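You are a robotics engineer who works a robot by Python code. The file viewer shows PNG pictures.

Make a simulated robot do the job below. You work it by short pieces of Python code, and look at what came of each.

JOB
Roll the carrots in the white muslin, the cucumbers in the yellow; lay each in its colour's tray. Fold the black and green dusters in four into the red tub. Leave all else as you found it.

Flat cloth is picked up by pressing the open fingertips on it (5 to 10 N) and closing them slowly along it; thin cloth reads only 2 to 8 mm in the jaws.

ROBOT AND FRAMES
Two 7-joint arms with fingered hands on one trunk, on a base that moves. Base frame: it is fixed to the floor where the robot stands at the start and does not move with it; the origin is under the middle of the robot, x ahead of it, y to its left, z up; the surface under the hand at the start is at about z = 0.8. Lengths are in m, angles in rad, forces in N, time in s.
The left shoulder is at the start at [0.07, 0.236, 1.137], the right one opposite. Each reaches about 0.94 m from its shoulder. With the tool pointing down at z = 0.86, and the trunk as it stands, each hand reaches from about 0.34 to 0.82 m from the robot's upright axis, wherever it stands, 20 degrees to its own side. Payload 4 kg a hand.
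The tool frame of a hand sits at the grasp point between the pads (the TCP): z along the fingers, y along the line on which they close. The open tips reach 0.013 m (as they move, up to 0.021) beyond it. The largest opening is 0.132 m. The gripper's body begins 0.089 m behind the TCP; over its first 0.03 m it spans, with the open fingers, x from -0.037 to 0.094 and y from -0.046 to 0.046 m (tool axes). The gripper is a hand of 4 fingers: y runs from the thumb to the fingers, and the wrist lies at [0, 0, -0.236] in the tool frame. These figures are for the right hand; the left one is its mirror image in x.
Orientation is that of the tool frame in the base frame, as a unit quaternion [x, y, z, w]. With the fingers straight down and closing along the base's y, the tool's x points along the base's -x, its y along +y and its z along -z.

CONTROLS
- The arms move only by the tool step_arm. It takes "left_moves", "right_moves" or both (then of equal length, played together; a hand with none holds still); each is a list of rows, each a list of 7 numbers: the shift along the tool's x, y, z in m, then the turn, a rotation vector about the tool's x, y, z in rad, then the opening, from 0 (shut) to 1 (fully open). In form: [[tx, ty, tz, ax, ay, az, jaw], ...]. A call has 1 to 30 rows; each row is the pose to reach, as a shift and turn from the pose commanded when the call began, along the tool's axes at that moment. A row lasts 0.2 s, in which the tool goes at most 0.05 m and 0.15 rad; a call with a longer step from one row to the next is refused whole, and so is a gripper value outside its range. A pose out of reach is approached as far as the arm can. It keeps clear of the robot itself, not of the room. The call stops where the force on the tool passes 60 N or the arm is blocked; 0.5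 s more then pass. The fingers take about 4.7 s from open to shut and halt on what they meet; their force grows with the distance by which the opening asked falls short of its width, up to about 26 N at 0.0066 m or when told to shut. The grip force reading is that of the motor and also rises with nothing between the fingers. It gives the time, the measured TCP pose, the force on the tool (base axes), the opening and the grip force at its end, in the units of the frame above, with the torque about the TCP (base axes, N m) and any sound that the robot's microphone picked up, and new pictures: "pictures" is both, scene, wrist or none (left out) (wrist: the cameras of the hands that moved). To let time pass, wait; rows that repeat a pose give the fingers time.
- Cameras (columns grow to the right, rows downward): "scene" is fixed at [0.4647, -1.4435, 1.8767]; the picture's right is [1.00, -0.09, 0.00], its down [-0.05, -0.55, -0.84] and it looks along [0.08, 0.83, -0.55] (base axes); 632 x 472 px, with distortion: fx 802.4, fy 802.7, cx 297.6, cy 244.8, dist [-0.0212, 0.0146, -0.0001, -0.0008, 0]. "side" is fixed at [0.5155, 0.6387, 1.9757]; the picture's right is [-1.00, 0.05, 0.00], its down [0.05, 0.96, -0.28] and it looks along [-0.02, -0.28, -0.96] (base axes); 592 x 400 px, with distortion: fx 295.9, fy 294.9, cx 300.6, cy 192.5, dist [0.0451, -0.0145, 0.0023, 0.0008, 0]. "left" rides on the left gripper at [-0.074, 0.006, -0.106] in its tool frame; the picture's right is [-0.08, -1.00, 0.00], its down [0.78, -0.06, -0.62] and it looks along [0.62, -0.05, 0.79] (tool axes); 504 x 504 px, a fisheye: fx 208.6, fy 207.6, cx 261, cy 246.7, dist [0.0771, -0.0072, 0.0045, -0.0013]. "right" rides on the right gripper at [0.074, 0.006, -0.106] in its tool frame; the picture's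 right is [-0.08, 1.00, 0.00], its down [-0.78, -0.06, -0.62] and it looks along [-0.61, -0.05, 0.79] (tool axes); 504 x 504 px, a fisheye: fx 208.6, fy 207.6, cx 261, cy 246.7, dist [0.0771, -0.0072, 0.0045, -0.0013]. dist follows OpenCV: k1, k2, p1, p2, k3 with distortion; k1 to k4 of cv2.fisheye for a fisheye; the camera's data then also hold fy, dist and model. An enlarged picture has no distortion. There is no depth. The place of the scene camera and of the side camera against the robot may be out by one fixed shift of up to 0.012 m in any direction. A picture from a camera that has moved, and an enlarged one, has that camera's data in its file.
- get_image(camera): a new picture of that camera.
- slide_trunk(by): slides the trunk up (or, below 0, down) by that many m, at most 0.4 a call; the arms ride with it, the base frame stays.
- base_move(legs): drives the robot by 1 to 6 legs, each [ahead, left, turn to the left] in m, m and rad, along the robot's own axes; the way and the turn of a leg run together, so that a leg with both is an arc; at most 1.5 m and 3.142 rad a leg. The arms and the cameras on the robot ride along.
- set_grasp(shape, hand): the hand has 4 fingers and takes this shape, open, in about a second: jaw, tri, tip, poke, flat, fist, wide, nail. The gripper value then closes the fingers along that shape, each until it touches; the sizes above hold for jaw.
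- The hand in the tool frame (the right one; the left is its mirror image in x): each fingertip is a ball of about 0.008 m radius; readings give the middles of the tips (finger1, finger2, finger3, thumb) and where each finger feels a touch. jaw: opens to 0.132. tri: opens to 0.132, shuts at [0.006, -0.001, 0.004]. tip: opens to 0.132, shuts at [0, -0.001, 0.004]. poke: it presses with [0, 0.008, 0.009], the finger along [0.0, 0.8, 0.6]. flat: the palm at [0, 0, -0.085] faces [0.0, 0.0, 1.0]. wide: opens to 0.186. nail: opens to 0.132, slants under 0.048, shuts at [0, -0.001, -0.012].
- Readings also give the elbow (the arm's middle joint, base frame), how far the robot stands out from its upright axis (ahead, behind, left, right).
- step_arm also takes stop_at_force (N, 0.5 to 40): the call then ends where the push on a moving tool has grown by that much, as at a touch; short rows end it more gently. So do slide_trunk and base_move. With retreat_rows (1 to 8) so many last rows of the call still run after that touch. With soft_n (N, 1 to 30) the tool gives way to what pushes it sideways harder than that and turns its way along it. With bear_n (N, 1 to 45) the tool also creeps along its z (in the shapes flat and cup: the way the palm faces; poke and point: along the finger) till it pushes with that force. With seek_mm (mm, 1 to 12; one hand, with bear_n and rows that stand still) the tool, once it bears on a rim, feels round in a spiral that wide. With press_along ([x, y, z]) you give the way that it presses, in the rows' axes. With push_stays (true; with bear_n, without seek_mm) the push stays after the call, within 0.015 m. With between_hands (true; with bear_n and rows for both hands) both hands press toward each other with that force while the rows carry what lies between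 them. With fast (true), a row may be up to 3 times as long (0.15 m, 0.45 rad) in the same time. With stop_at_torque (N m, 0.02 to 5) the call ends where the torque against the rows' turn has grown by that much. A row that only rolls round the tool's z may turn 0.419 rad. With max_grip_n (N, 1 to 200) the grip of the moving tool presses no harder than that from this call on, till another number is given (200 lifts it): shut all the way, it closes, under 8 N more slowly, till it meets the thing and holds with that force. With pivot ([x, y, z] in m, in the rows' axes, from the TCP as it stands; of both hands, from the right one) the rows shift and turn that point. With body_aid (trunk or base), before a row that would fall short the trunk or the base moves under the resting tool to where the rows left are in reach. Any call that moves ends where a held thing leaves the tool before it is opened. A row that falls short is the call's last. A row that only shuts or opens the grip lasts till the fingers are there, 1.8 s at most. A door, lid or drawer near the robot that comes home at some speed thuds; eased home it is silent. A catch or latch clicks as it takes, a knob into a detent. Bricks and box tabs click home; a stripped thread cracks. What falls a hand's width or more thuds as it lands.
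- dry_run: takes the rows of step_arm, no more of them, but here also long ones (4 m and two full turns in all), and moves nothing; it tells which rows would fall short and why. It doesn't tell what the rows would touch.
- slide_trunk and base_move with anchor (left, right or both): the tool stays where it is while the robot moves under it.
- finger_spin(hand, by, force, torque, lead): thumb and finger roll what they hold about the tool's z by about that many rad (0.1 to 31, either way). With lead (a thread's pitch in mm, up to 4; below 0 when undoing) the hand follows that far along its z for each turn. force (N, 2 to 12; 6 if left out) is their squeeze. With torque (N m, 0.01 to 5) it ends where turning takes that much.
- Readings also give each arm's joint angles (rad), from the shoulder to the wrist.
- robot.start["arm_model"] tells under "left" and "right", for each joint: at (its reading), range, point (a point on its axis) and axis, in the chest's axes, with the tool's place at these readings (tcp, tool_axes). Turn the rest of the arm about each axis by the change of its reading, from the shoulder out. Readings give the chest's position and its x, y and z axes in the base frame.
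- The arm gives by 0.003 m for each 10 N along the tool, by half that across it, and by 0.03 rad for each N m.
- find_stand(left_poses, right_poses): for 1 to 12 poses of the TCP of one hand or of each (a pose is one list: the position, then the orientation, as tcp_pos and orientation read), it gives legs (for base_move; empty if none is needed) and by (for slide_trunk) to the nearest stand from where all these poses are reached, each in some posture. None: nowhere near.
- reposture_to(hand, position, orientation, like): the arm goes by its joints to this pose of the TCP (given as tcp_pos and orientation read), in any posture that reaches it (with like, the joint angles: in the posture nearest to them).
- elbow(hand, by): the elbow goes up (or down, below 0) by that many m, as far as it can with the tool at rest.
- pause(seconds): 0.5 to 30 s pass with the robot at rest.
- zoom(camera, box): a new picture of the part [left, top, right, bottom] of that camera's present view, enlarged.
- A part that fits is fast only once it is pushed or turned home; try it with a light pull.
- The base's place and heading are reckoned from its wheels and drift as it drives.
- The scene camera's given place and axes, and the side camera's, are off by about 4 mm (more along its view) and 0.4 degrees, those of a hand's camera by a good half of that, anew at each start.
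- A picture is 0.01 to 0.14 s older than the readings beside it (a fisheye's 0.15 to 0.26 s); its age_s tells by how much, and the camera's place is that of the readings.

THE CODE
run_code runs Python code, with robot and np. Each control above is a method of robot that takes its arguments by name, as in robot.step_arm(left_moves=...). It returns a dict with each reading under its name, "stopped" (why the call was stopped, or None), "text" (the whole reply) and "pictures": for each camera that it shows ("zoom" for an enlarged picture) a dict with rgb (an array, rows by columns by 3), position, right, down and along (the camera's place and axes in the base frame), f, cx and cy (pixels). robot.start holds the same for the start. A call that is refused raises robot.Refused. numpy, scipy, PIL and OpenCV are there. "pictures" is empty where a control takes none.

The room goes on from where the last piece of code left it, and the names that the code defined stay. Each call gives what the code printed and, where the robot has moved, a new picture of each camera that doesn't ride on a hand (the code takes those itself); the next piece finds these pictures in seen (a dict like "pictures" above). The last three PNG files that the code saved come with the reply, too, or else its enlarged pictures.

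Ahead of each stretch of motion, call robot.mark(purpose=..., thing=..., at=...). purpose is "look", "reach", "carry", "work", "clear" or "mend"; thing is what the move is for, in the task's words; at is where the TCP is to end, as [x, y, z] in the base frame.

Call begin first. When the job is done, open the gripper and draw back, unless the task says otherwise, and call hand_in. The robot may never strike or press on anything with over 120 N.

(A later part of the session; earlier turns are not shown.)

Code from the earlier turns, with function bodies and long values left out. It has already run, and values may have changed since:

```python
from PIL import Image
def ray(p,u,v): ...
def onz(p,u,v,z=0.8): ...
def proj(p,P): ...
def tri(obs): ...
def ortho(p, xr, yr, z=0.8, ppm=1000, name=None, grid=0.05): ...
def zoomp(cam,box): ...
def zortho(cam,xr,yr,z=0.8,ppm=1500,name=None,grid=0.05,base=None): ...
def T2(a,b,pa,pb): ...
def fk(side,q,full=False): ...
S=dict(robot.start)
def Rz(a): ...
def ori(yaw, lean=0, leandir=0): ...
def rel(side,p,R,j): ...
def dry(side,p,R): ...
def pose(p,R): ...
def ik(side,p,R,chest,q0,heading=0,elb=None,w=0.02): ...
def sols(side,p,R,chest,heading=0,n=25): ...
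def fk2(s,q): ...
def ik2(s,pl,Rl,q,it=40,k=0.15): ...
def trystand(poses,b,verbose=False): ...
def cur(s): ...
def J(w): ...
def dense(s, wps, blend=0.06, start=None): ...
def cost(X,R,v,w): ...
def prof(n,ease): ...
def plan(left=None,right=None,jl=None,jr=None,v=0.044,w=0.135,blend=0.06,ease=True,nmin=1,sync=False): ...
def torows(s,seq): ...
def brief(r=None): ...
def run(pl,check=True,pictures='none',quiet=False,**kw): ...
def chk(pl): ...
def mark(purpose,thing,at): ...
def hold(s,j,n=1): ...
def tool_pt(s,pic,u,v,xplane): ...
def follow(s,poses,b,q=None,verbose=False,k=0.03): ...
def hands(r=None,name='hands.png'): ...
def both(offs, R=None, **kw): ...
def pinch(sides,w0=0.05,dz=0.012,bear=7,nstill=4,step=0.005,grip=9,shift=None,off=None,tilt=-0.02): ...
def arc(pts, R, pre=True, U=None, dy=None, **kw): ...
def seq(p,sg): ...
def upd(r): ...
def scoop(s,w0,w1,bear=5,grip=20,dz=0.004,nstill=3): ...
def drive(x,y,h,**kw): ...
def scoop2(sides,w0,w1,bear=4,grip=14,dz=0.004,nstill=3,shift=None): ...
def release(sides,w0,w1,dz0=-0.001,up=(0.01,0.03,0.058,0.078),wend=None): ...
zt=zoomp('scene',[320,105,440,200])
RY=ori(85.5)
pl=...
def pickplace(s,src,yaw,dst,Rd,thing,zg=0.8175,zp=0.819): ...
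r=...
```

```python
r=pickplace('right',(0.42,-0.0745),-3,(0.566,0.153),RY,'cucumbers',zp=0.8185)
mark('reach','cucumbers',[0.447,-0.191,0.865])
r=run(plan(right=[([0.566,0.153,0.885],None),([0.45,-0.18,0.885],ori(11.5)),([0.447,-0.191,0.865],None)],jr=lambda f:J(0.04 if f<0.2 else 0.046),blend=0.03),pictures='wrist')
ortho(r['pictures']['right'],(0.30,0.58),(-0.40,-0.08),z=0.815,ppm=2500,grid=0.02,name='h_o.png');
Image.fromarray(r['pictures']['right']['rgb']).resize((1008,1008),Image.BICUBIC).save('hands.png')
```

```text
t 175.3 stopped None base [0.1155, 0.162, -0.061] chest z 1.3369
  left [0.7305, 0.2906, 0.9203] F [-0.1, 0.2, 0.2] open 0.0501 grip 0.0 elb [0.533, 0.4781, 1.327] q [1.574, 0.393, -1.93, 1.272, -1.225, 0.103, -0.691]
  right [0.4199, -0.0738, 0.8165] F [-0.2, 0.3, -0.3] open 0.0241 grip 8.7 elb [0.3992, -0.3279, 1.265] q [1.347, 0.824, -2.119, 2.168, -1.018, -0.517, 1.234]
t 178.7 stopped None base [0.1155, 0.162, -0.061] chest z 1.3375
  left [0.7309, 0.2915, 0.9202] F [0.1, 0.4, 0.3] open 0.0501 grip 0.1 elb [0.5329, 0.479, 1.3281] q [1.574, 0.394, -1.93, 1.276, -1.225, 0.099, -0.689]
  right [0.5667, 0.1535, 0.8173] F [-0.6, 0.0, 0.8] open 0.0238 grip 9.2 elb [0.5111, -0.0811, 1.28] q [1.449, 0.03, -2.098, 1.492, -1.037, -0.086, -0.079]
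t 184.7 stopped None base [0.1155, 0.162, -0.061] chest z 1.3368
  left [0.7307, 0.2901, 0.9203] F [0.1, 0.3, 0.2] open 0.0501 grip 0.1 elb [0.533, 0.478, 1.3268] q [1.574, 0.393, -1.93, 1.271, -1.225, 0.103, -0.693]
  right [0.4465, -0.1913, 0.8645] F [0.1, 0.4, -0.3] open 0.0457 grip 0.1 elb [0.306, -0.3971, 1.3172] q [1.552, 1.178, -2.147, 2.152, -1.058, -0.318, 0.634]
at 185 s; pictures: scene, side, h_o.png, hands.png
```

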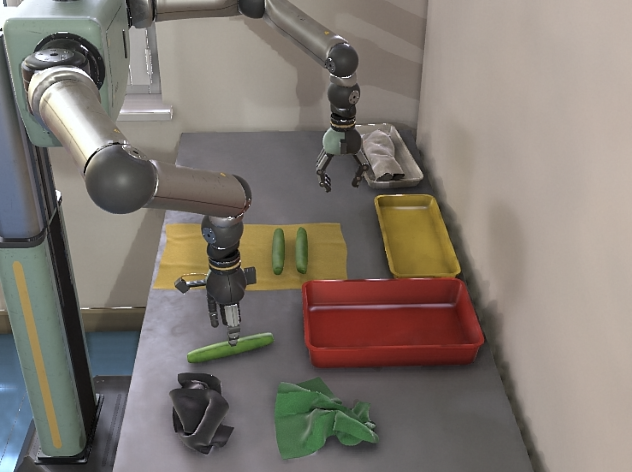

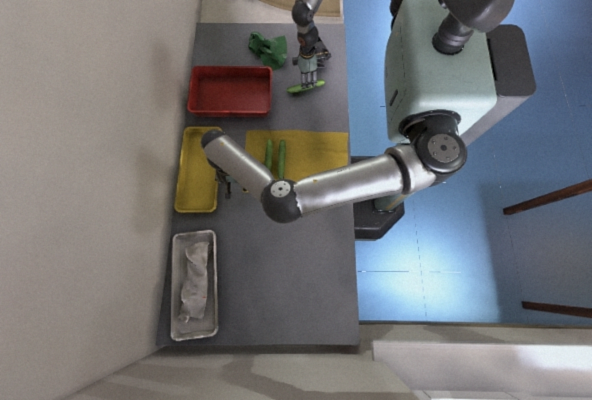

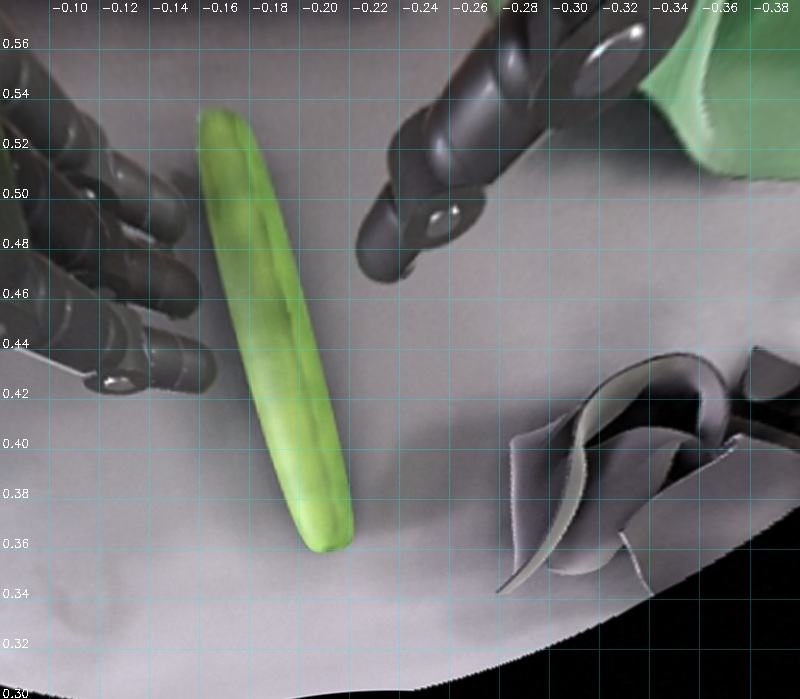

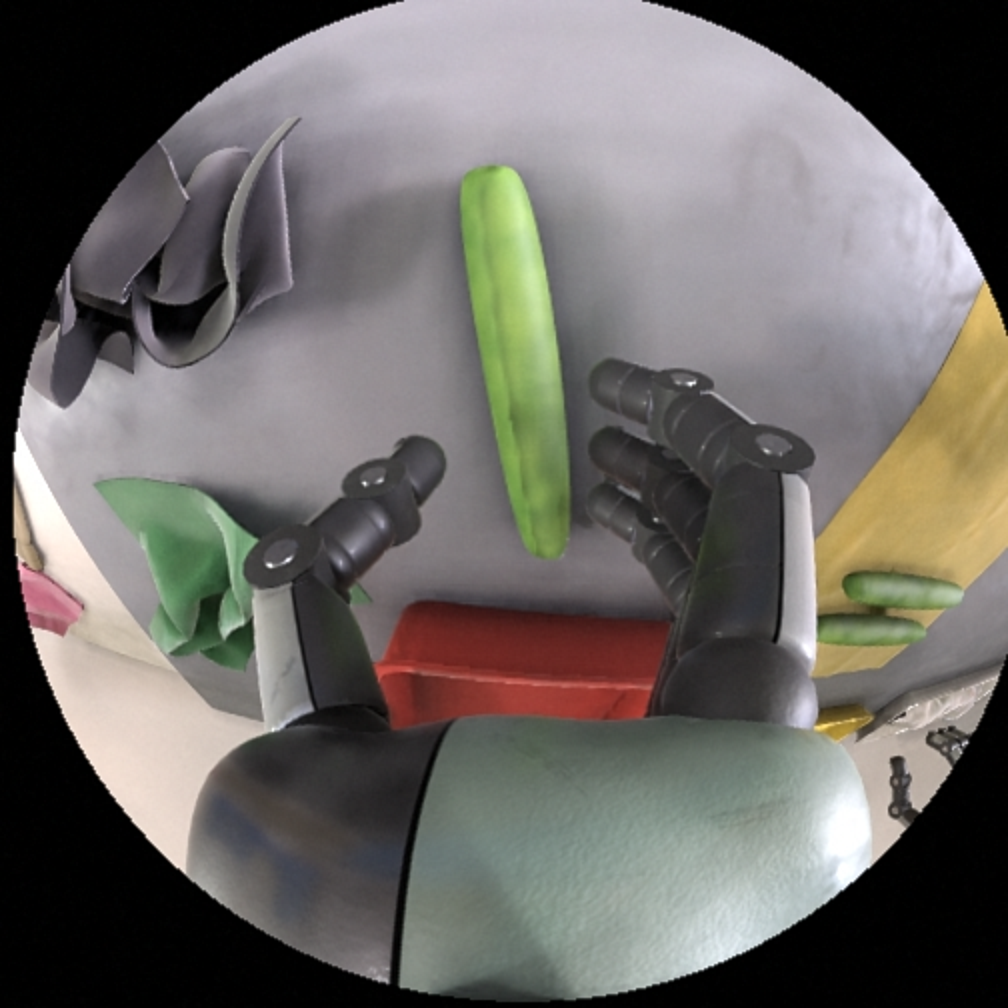

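```python
PB1=r['pictures']['right']
r=pickplace('right',(0.447,-0.191),14,(0.511,0.158),RY,'cucumbers',zp=0.8185)
mark('reach','yellow muslin',[0.68,0.055,0.832])
r=run(plan(right=[([0.511,0.158,0.88],None),([0.675,0.056,0.88],RY),([0.68,0.055,0.832],None)],left=[([0.696,0.245,0.88],RY),([0.694,0.243,0.832],None)],jr=lambda f:J(0.04 if f<0.3 else 0.046),jl=J(0.046),blend=0.03,v=0.04),pictures='wrist')
PW=hands(r)
a=ortho(PW['left'],(0.56,0.78),(0.10,0.34),z=0.803,ppm=2500,grid=0.02); b=ortho(PW['right'],(0.56,0.78),(-0.04,0.2),z=0.803,ppm=2500,grid=0.02)
Image.fromarray(np.hstack([a,b])).save('h_o.png')
```

```text
t 187.9 stopped None base [0.1155, 0.162, -0.061] chest z 1.337
  left [0.7306, 0.2902, 0.9203] F [0.0, 0.1, 0.4] open 0.0501 grip 0.0 elb [0.533, 0.478, 1.3268] q [1.574, 0.393, -1.93, 1.271, -1.225, 0.103, -0.693]
  right [0.4466, -0.1906, 0.8179] F [0.0, 0.3, 0.1] open 0.0252 grip 8.9 elb [0.32, -0.388, 1.293] q [1.414, 1.119, -2.135, 2.044, -0.953, -0.361, 0.525]
t 190.9 stopped None base [0.1155, 0.162, -0.061] chest z 1.3379
  left [0.7306, 0.2913, 0.9203] F [0.0, -0.1, 0.3] open 0.0501 grip 0.1 elb [0.533, 0.479, 1.328] q [1.574, 0.394, -1.93, 1.274, -1.223, 0.099, -0.691]
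  right [0.5117, 0.1587, 0.8177] F [-0.1, -0.4, 0.8] open 0.0252 grip 8.8 elb [0.5079, -0.092, 1.2618] q [1.393, 0.063, -2.039, 1.655, -1.107, -0.227, 0.035]
t 195.4 stopped None base [0.1155, 0.162, -0.061] chest z 1.3379
  left [0.694, 0.2417, 0.832] F [0.0, 0.4, 0.4] open 0.0457 grip 0.0 elb [0.534, 0.4431, 1.2722] q [1.41, 0.286, -1.951, 1.23, -1.117, -0.012, -0.616]
  right [0.6809, 0.0545, 0.8319] F [-0.3, 0.7, -0.1] open 0.0459 grip 0.1 elb [0.5089, -0.127, 1.2859] q [1.464, 0.162, -2.073, 1.199, -1.049, 0.077, -0.461]
at 195 s; pictures: scene, side, hands.png, h_o.png
```

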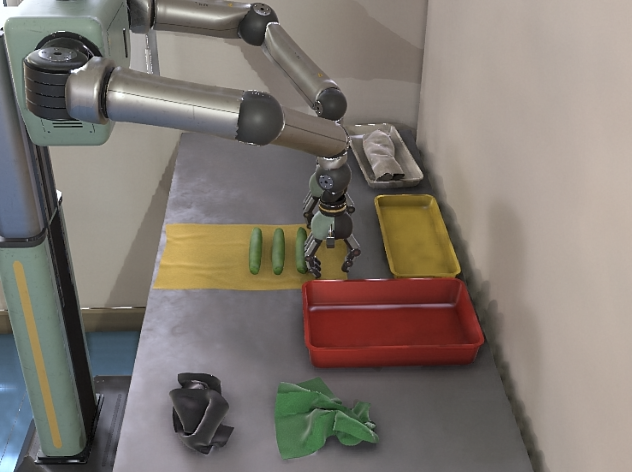

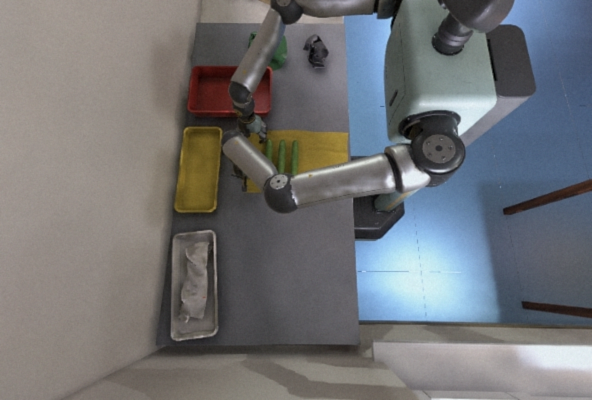

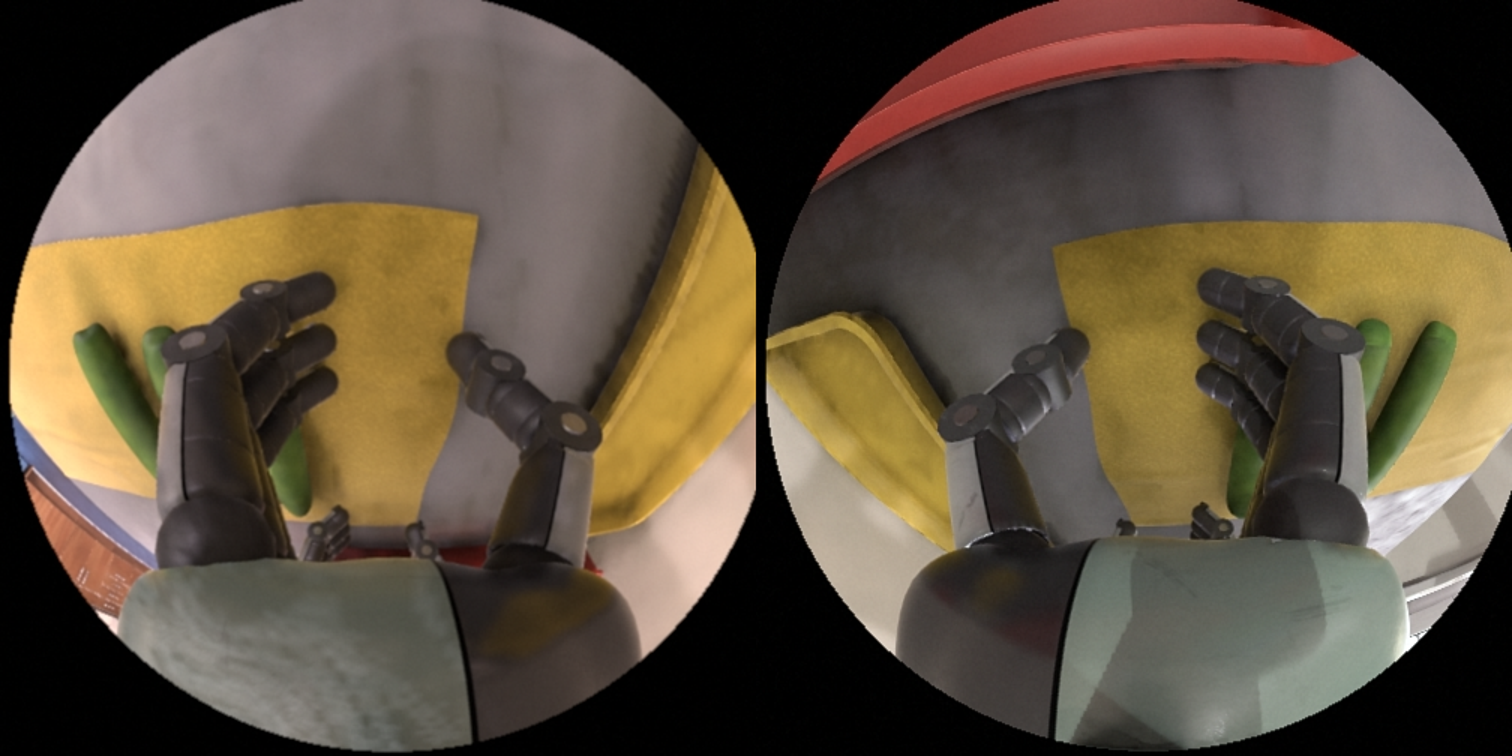

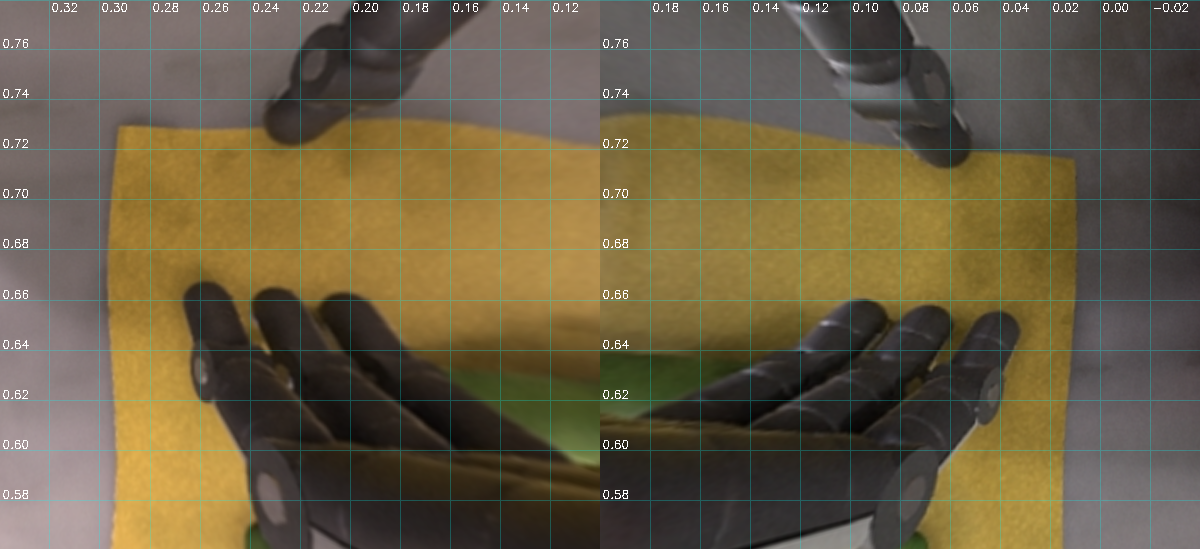

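```python
mark('reach','yellow muslin',[0.667,0.055,0.816])
r=pinch(['left','right'],w0=0.046,dz=0.012,shift={'left':0.008,'right':0.008},off={'left':(0,0.007),'right':(0,0.004)})
PW=hands(r)
z1=zoomp('scene',[240,195,370,295]); Image.fromarray(z1['rgb']).resize((1264,944),Image.BICUBIC).save('a.png')
```

```text
t 200.3 stopped None base [0.1156, 0.162, -0.061] chest z 1.338
  left [0.6786, 0.2426, 0.8131] F [-0.8, -0.8, 7.6] open 0.0097 grip 9.1 elb [0.5309, 0.4431, 1.26] q [1.374, 0.286, -1.957, 1.223, -1.101, -0.016, -0.623]
  right [0.6686, 0.0564, 0.8153] F [-0.1, 0.9, 6.4] open 0.0095 grip 8.4 elb [0.5071, -0.1249, 1.275] q [1.431, 0.155, -2.079, 1.185, -1.035, 0.073, -0.466]
left [[-0.0234, 0.0099, 0.0035], [0.0004, 0.0108, 0.0022], [0.023, 0.0098, 0.0027], [-0.0001, -0.0074, 0.001]]
right [[0.0233, 0.0085, 0.0027], [-0.0001, 0.0102, 0.0034], [-0.0227, 0.0098, 0.0022], [0.0001, -0.0069, 0.001]]
at 200 s; pictures: scene, side, hands.png, a.png
```

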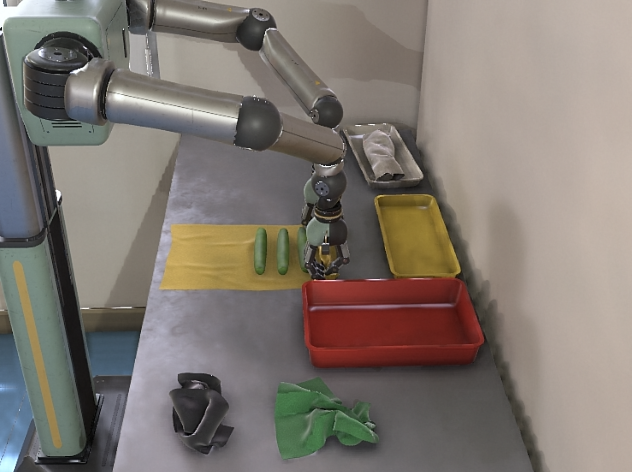

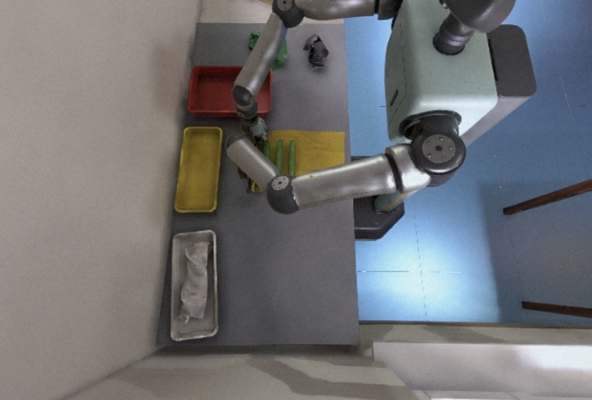

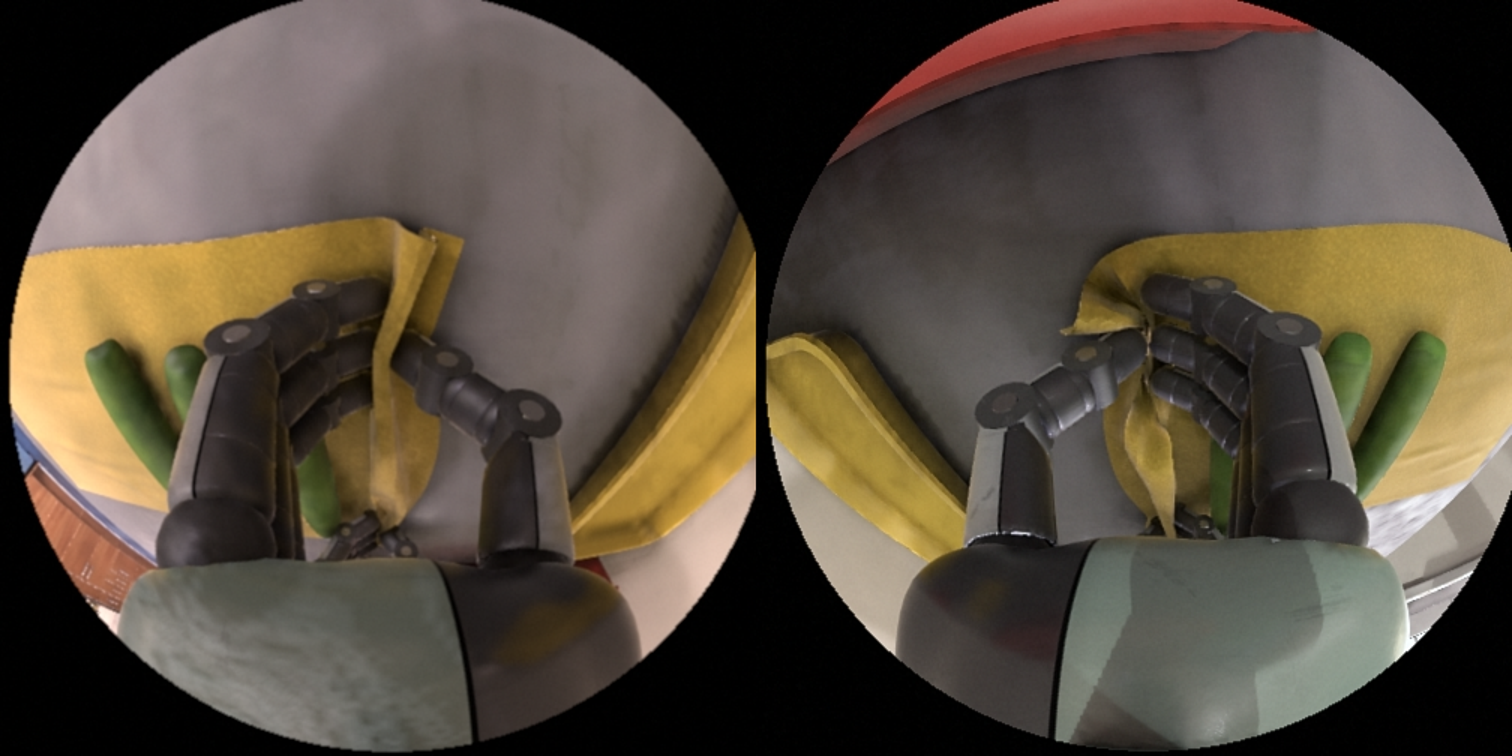

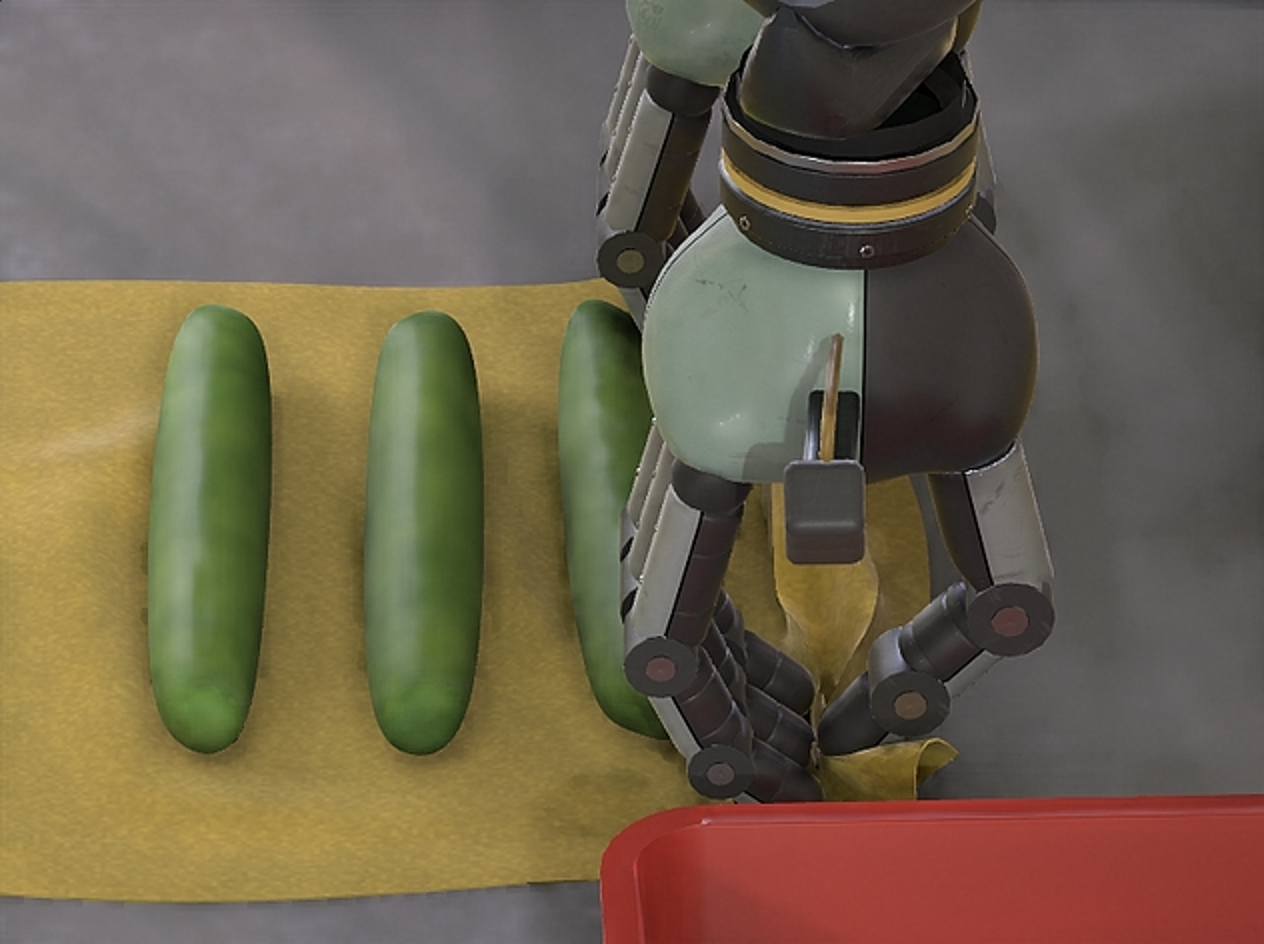

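```python
UY=np.array([np.cos(np.radians(-4.0)),np.sin(np.radians(-4.0)),0])
mark('work','yellow muslin',[0.505,0.068,0.852])
pl=arc([(0.665,0.855),(0.605,0.877),(0.545,0.868),(0.51,0.853)],RY,U=UY,v=0.022,blend=0.03)
for k,(p,R,j) in enumerate(pl['left']): pl['left'][k]=(p-[0,0.003*min(1,k/4),0],R,j)
r=run(pl,pictures='wrist'); PW=hands(r)
z1=zoomp('scene',[200,195,330,295]); Image.fromarray(z1['rgb']).resize((1264,944),Image.BICUBIC).save('a.png')
```

```text
t 203.4 stopped None base [0.1155, 0.162, -0.061] chest z 1.3377
  left [0.5145, 0.2517, 0.8501] F [0.5, 0.0, 0.4] open 0.0081 grip 9.0 elb [0.5151, 0.5141, 1.268] q [1.386, 0.497, -1.937, 1.955, -1.204, -0.321, -0.161]
  right [0.5041, 0.0664, 0.85] F [0.1, 0.4, 0.0] open 0.0029 grip 9.0 elb [0.4952, -0.1881, 1.288] q [1.466, 0.342, -2.033, 1.908, -1.126, -0.255, -0.028]
at 203 s; pictures: scene, side, hands.png, a.png
```

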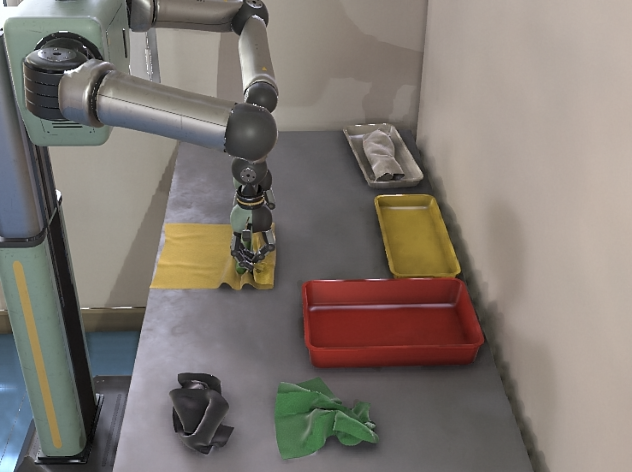

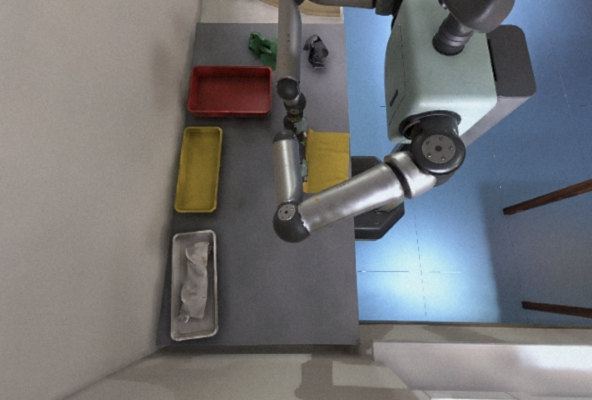

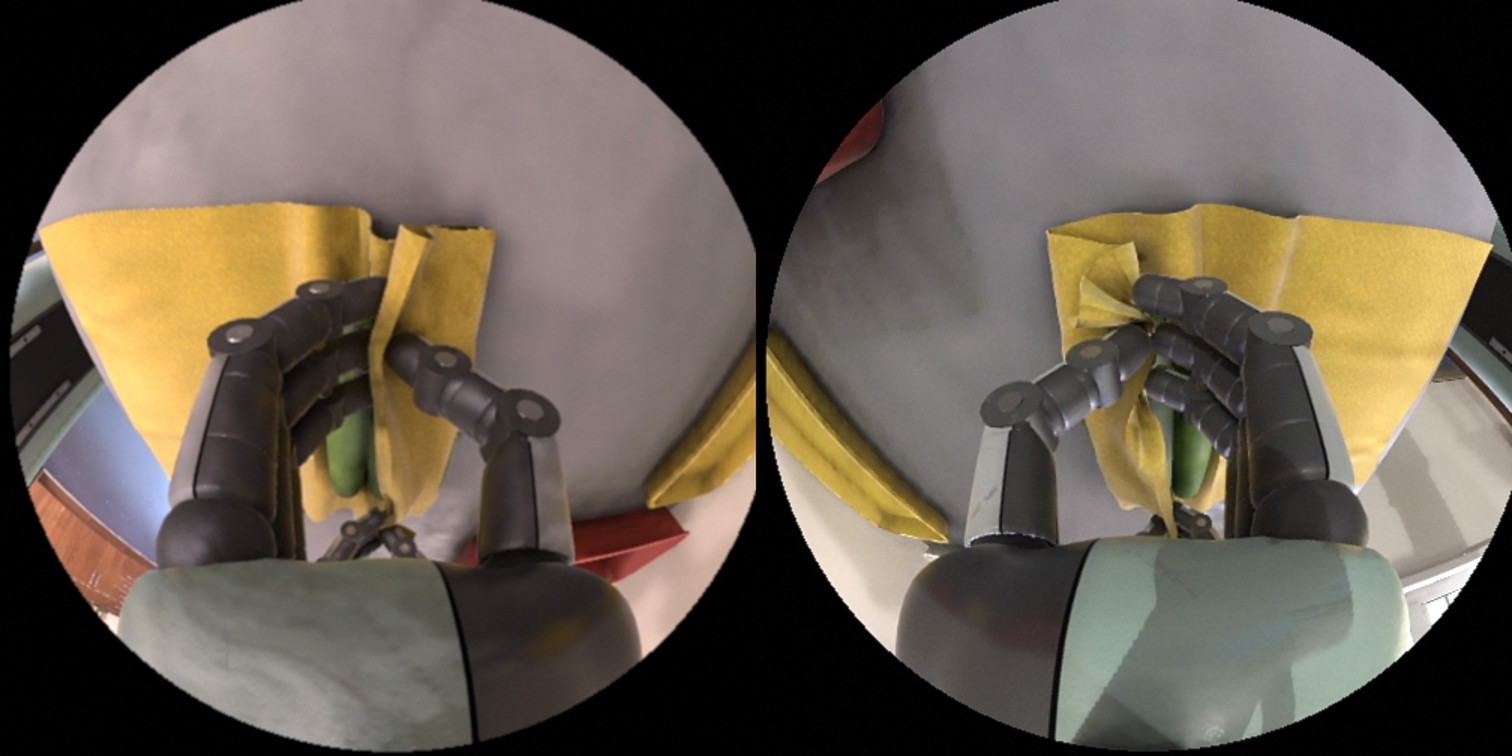

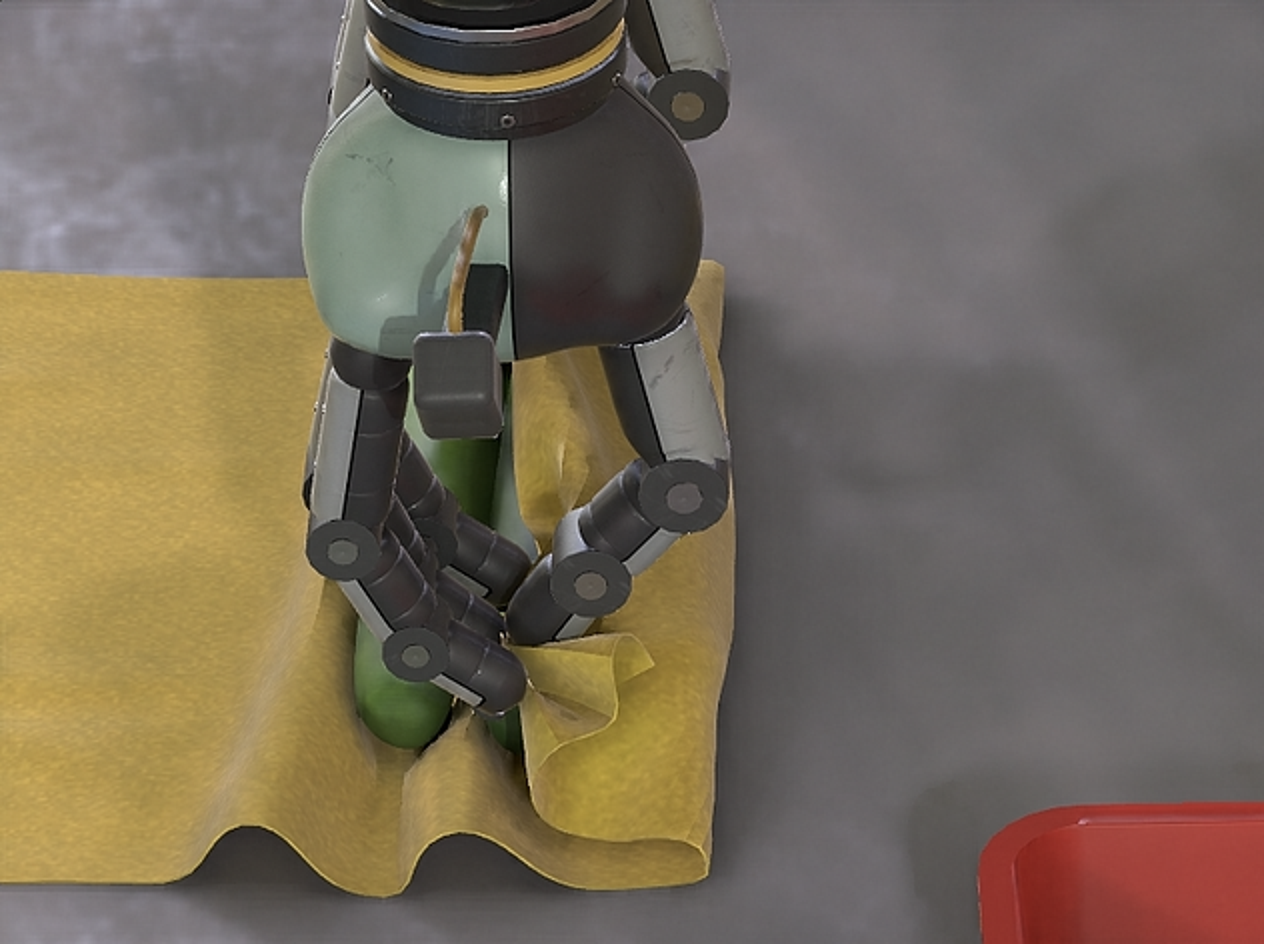

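```python
mark('work','yellow muslin',[0.555,0.063,0.94])
pl=arc([(0.545,0.885),(0.56,0.94)],RY,pre=False,U=UY,v=0.018,blend=0.03)
r=run(pl,pictures='wrist'); PW=hands(r)
z1=zoomp('scene',[200,195,330,295]); Image.fromarray(z1['rgb']).resize((1264,944),Image.BICUBIC).save('a.png')
```

```text
t 205.5 stopped None base [0.1155, 0.162, -0.061] chest z 1.3365
  left [0.5657, 0.2479, 0.9403] F [-0.4, -0.3, -0.8] open 0.0078 grip 8.9 elb [0.5229, 0.509, 1.3539] q [1.66, 0.485, -1.955, 1.962, -1.225, -0.058, -0.14]
  right [0.555, 0.0622, 0.9394] F [-0.2, 0.6, -1.4] open 0.0011 grip 8.7 elb [0.4951, -0.1991, 1.3471] q [1.634, 0.38, -1.916, 1.901, -1.244, -0.049, -0.045]
at 206 s; pictures: scene, side, hands.png, a.png
```

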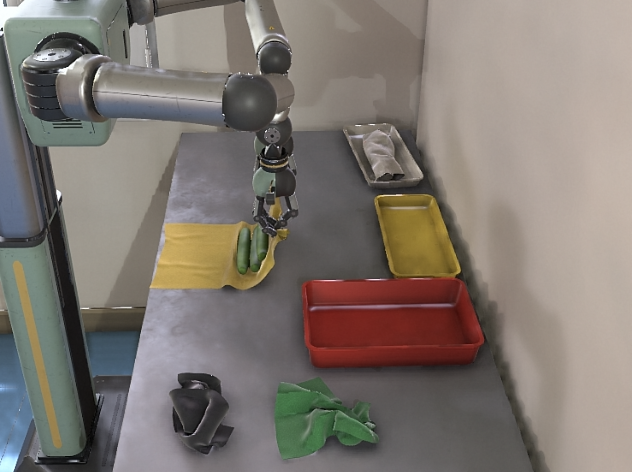

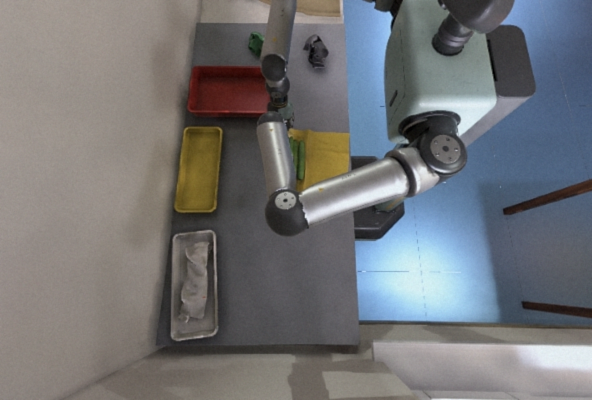

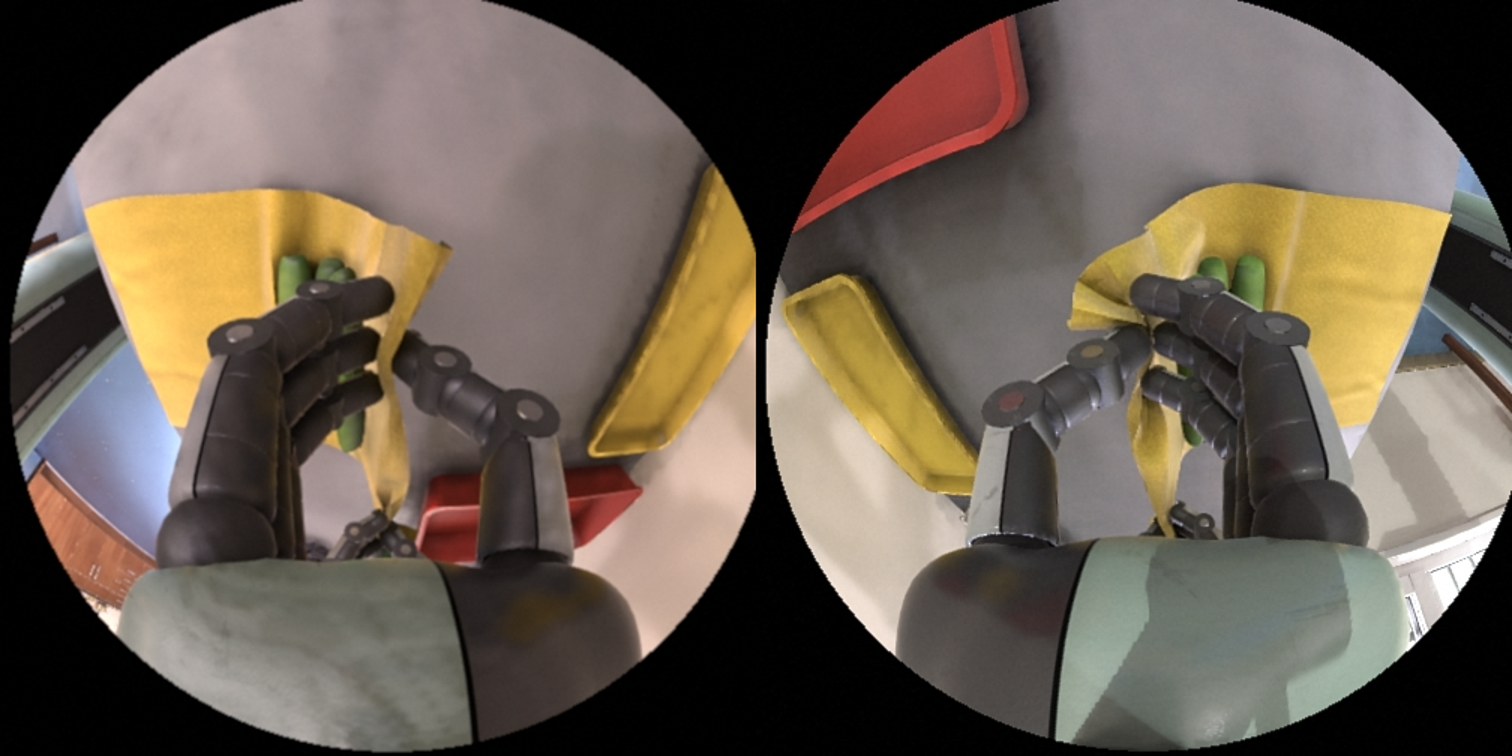

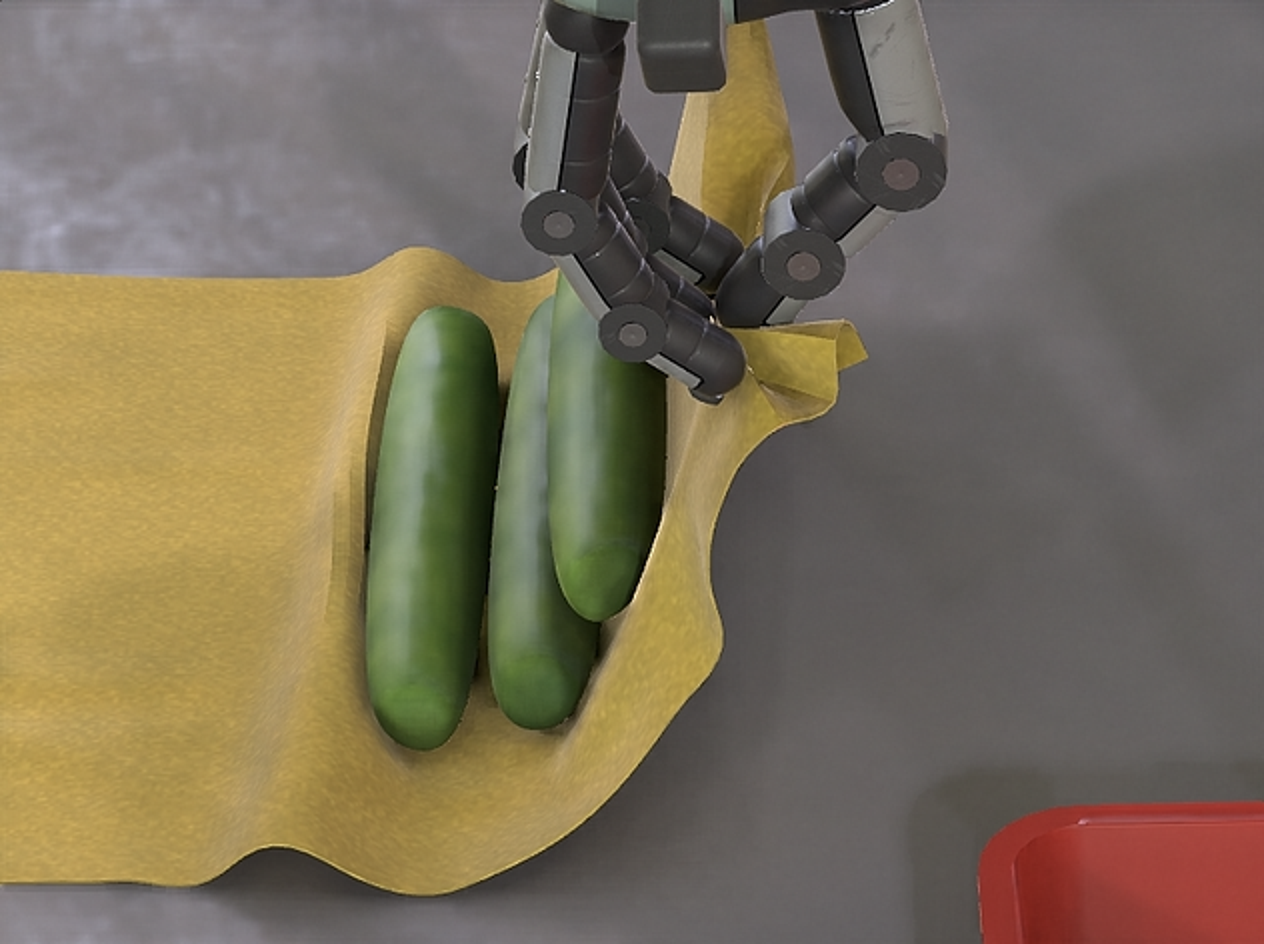

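```python
mark('work','yellow muslin',[0.456,0.07,0.853])
pl=arc([(0.52,0.941),(0.485,0.926),(0.464,0.888),(0.461,0.853)],RY,pre=False,U=UY,v=0.017,blend=0.03)
r=run(pl,pictures='wrist'); PW=hands(r)
z1=zoomp('scene',[180,195,310,295]); Image.fromarray(z1['rgb']).resize((1264,944),Image.BICUBIC).save('a.png')
```

```text
t 208.5 stopped None base [0.1155, 0.162, -0.061] chest z 1.3378
  left [0.4659, 0.2548, 0.8531] F [0.3, 0.2, 0.5] open 0.007 grip 9.3 elb [0.521, 0.505, 1.285] q [1.452, 0.466, -2.065, 2.107, -1.141, -0.367, -0.002]
  right [0.4566, 0.0689, 0.853] F [0.5, 0.6, 0.0] open 0.0004 grip 9.1 elb [0.4942, -0.1861, 1.2801] q [1.442, 0.339, -2.037, 2.046, -1.164, -0.346, 0.117]
at 209 s; pictures: scene, side, hands.png, a.png
```

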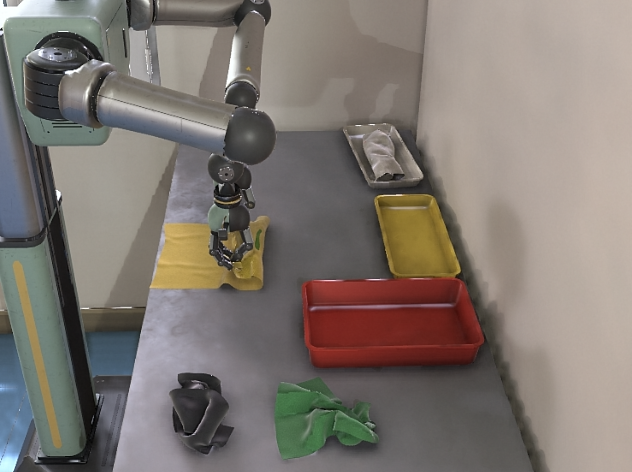

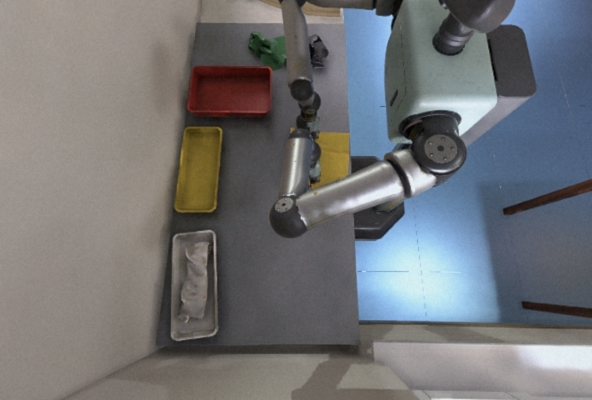

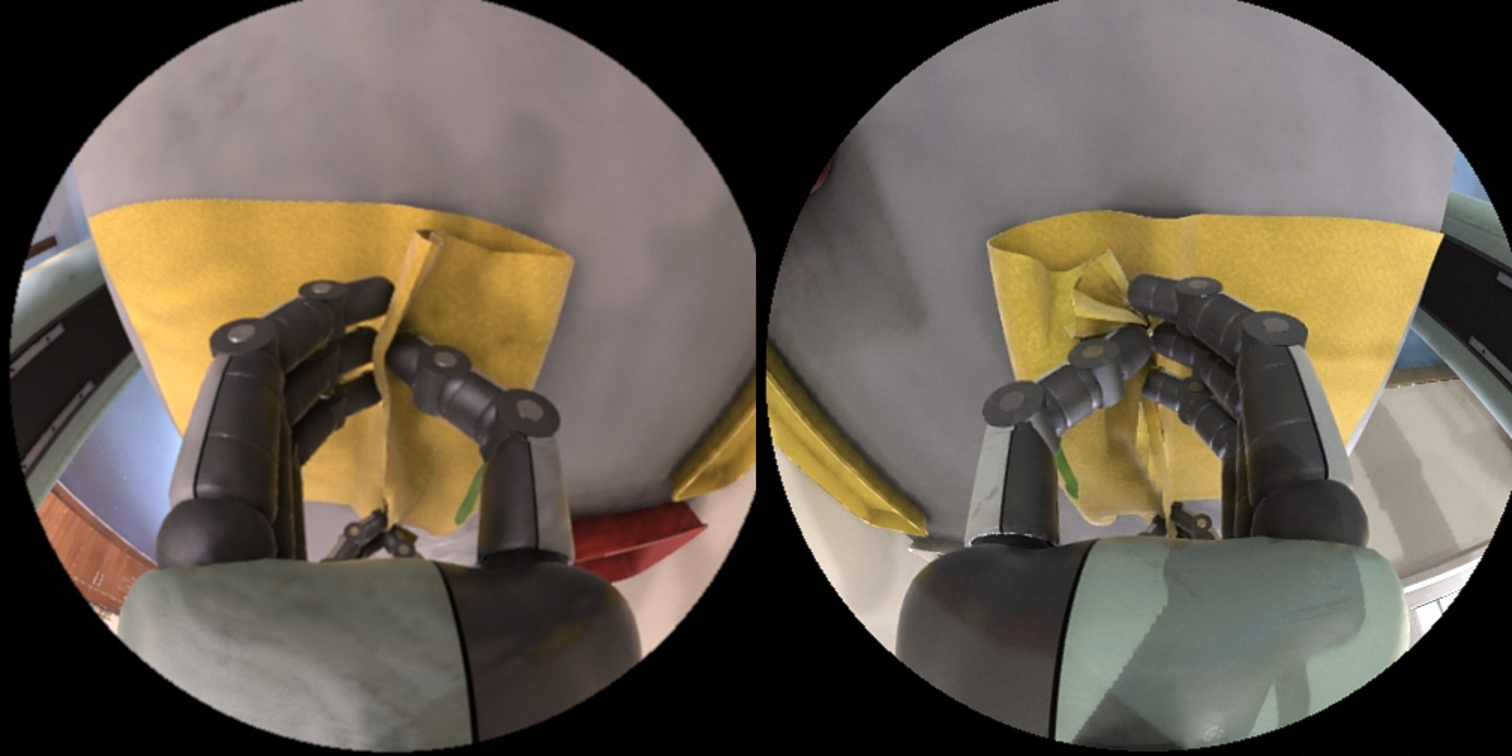

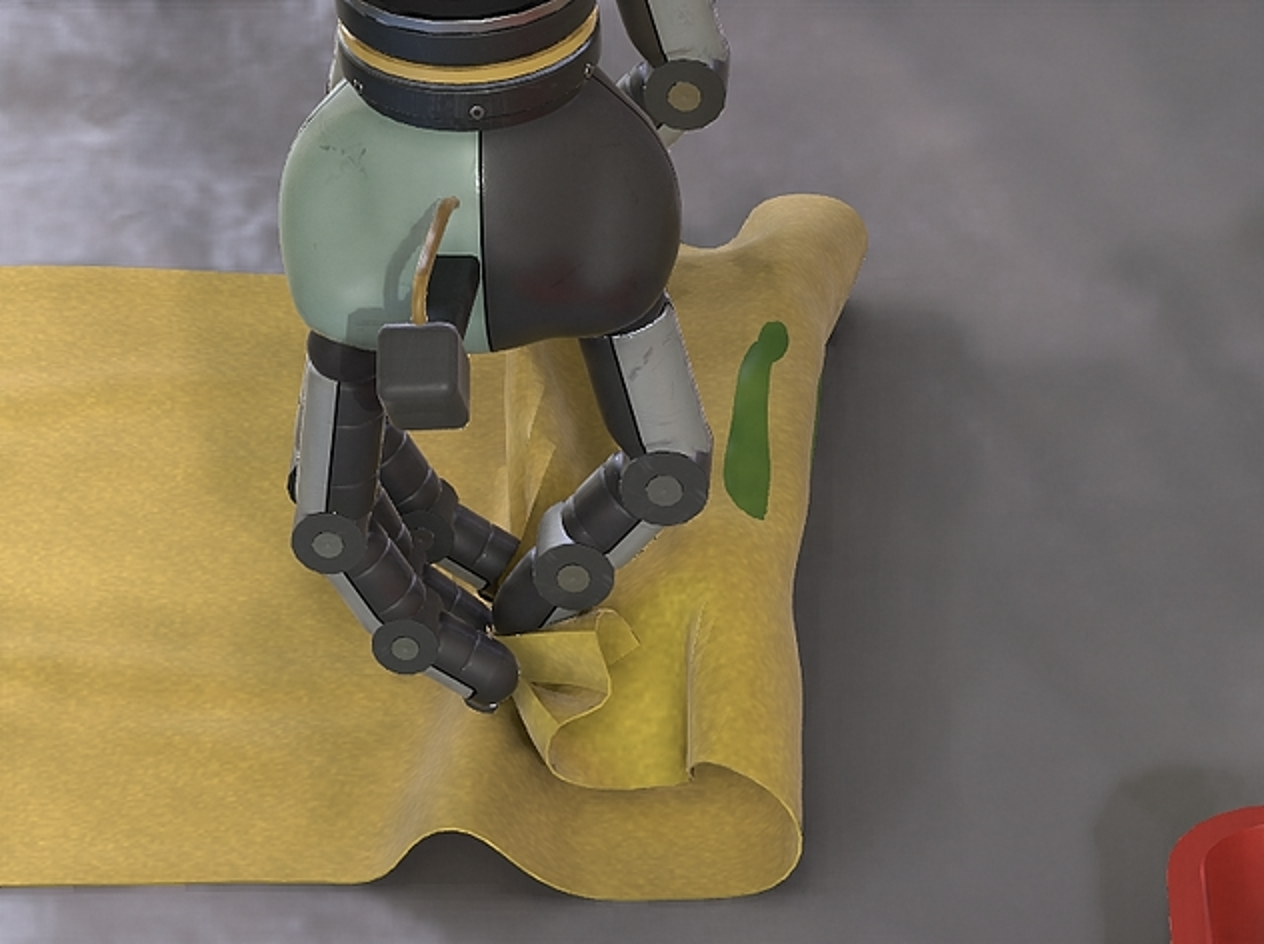

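```python
mark('work','yellow muslin',[0.45,0.07,0.838])
pl={}
for s in('left','right'):
    p,R=cur(s); sq=[]
    for du,z,w in [(-0.004,0.845,0),(-0.007,0.838,0),(-0.01,0.837,0.008),(-0.013,0.837,0.014),(-0.016,0.838,0.02),(-0.02,0.842,0.026)]:
        q=p+UY*du; q[2]=z; sq.append((q,RY,J(w)))
    pl[s]=sq
r=run(pl,quiet=True)
mark('reach','yellow muslin',[0.318,0.085,0.835])
r=run(plan(left=[([0.44,0.256,0.868],RY),([0.335,0.262,0.868],ori(86.5)),([0.328,0.262,0.835],None)],right=[([0.43,0.07,0.868],RY),([0.325,0.085,0.868],ori(86.5)),([0.318,0.085,0.835],None)],jl=J(0.048),jr=J(0.048),blend=0.025,v=0.03),pictures='wrist')
PW=hands(r)
a=ortho(PW['left'],(0.22,0.58),(0.12,0.36),z=0.802,ppm=2200,grid=0.02); b=ortho(PW['right'],(0.22,0.58),(-0.02,0.22),z=0.802,ppm=2200,grid=0.02)
Image.fromarray(np.hstack([a,b])).save('h_o.png')
z1=zoomp('scene',[145,195,295,305]); Image.fromarray(z1['rgb']).resize((1264,944),Image.BICUBIC).save('a.png')
```

```text
t 212.8 stopped None base [0.1155, 0.162, -0.061] chest z 1.3372
  left [0.3285, 0.2619, 0.8345] F [0.2, 0.5, 0.4] open 0.0477 grip 0.0 elb [0.5199, 0.4581, 1.2271] q [1.292, 0.319, -2.182, 2.34, -1.229, -0.668, 0.415]
  right [0.318, 0.0855, 0.8354] F [-0.1, 0.2, -0.2] open 0.0477 grip 0.1 elb [0.499, -0.1179, 1.2359] q [1.326, 0.133, -2.173, 2.269, -1.213, -0.59, 0.532]
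at 213 s; pictures: scene, side, hands.png, h_o.png, a.png
```

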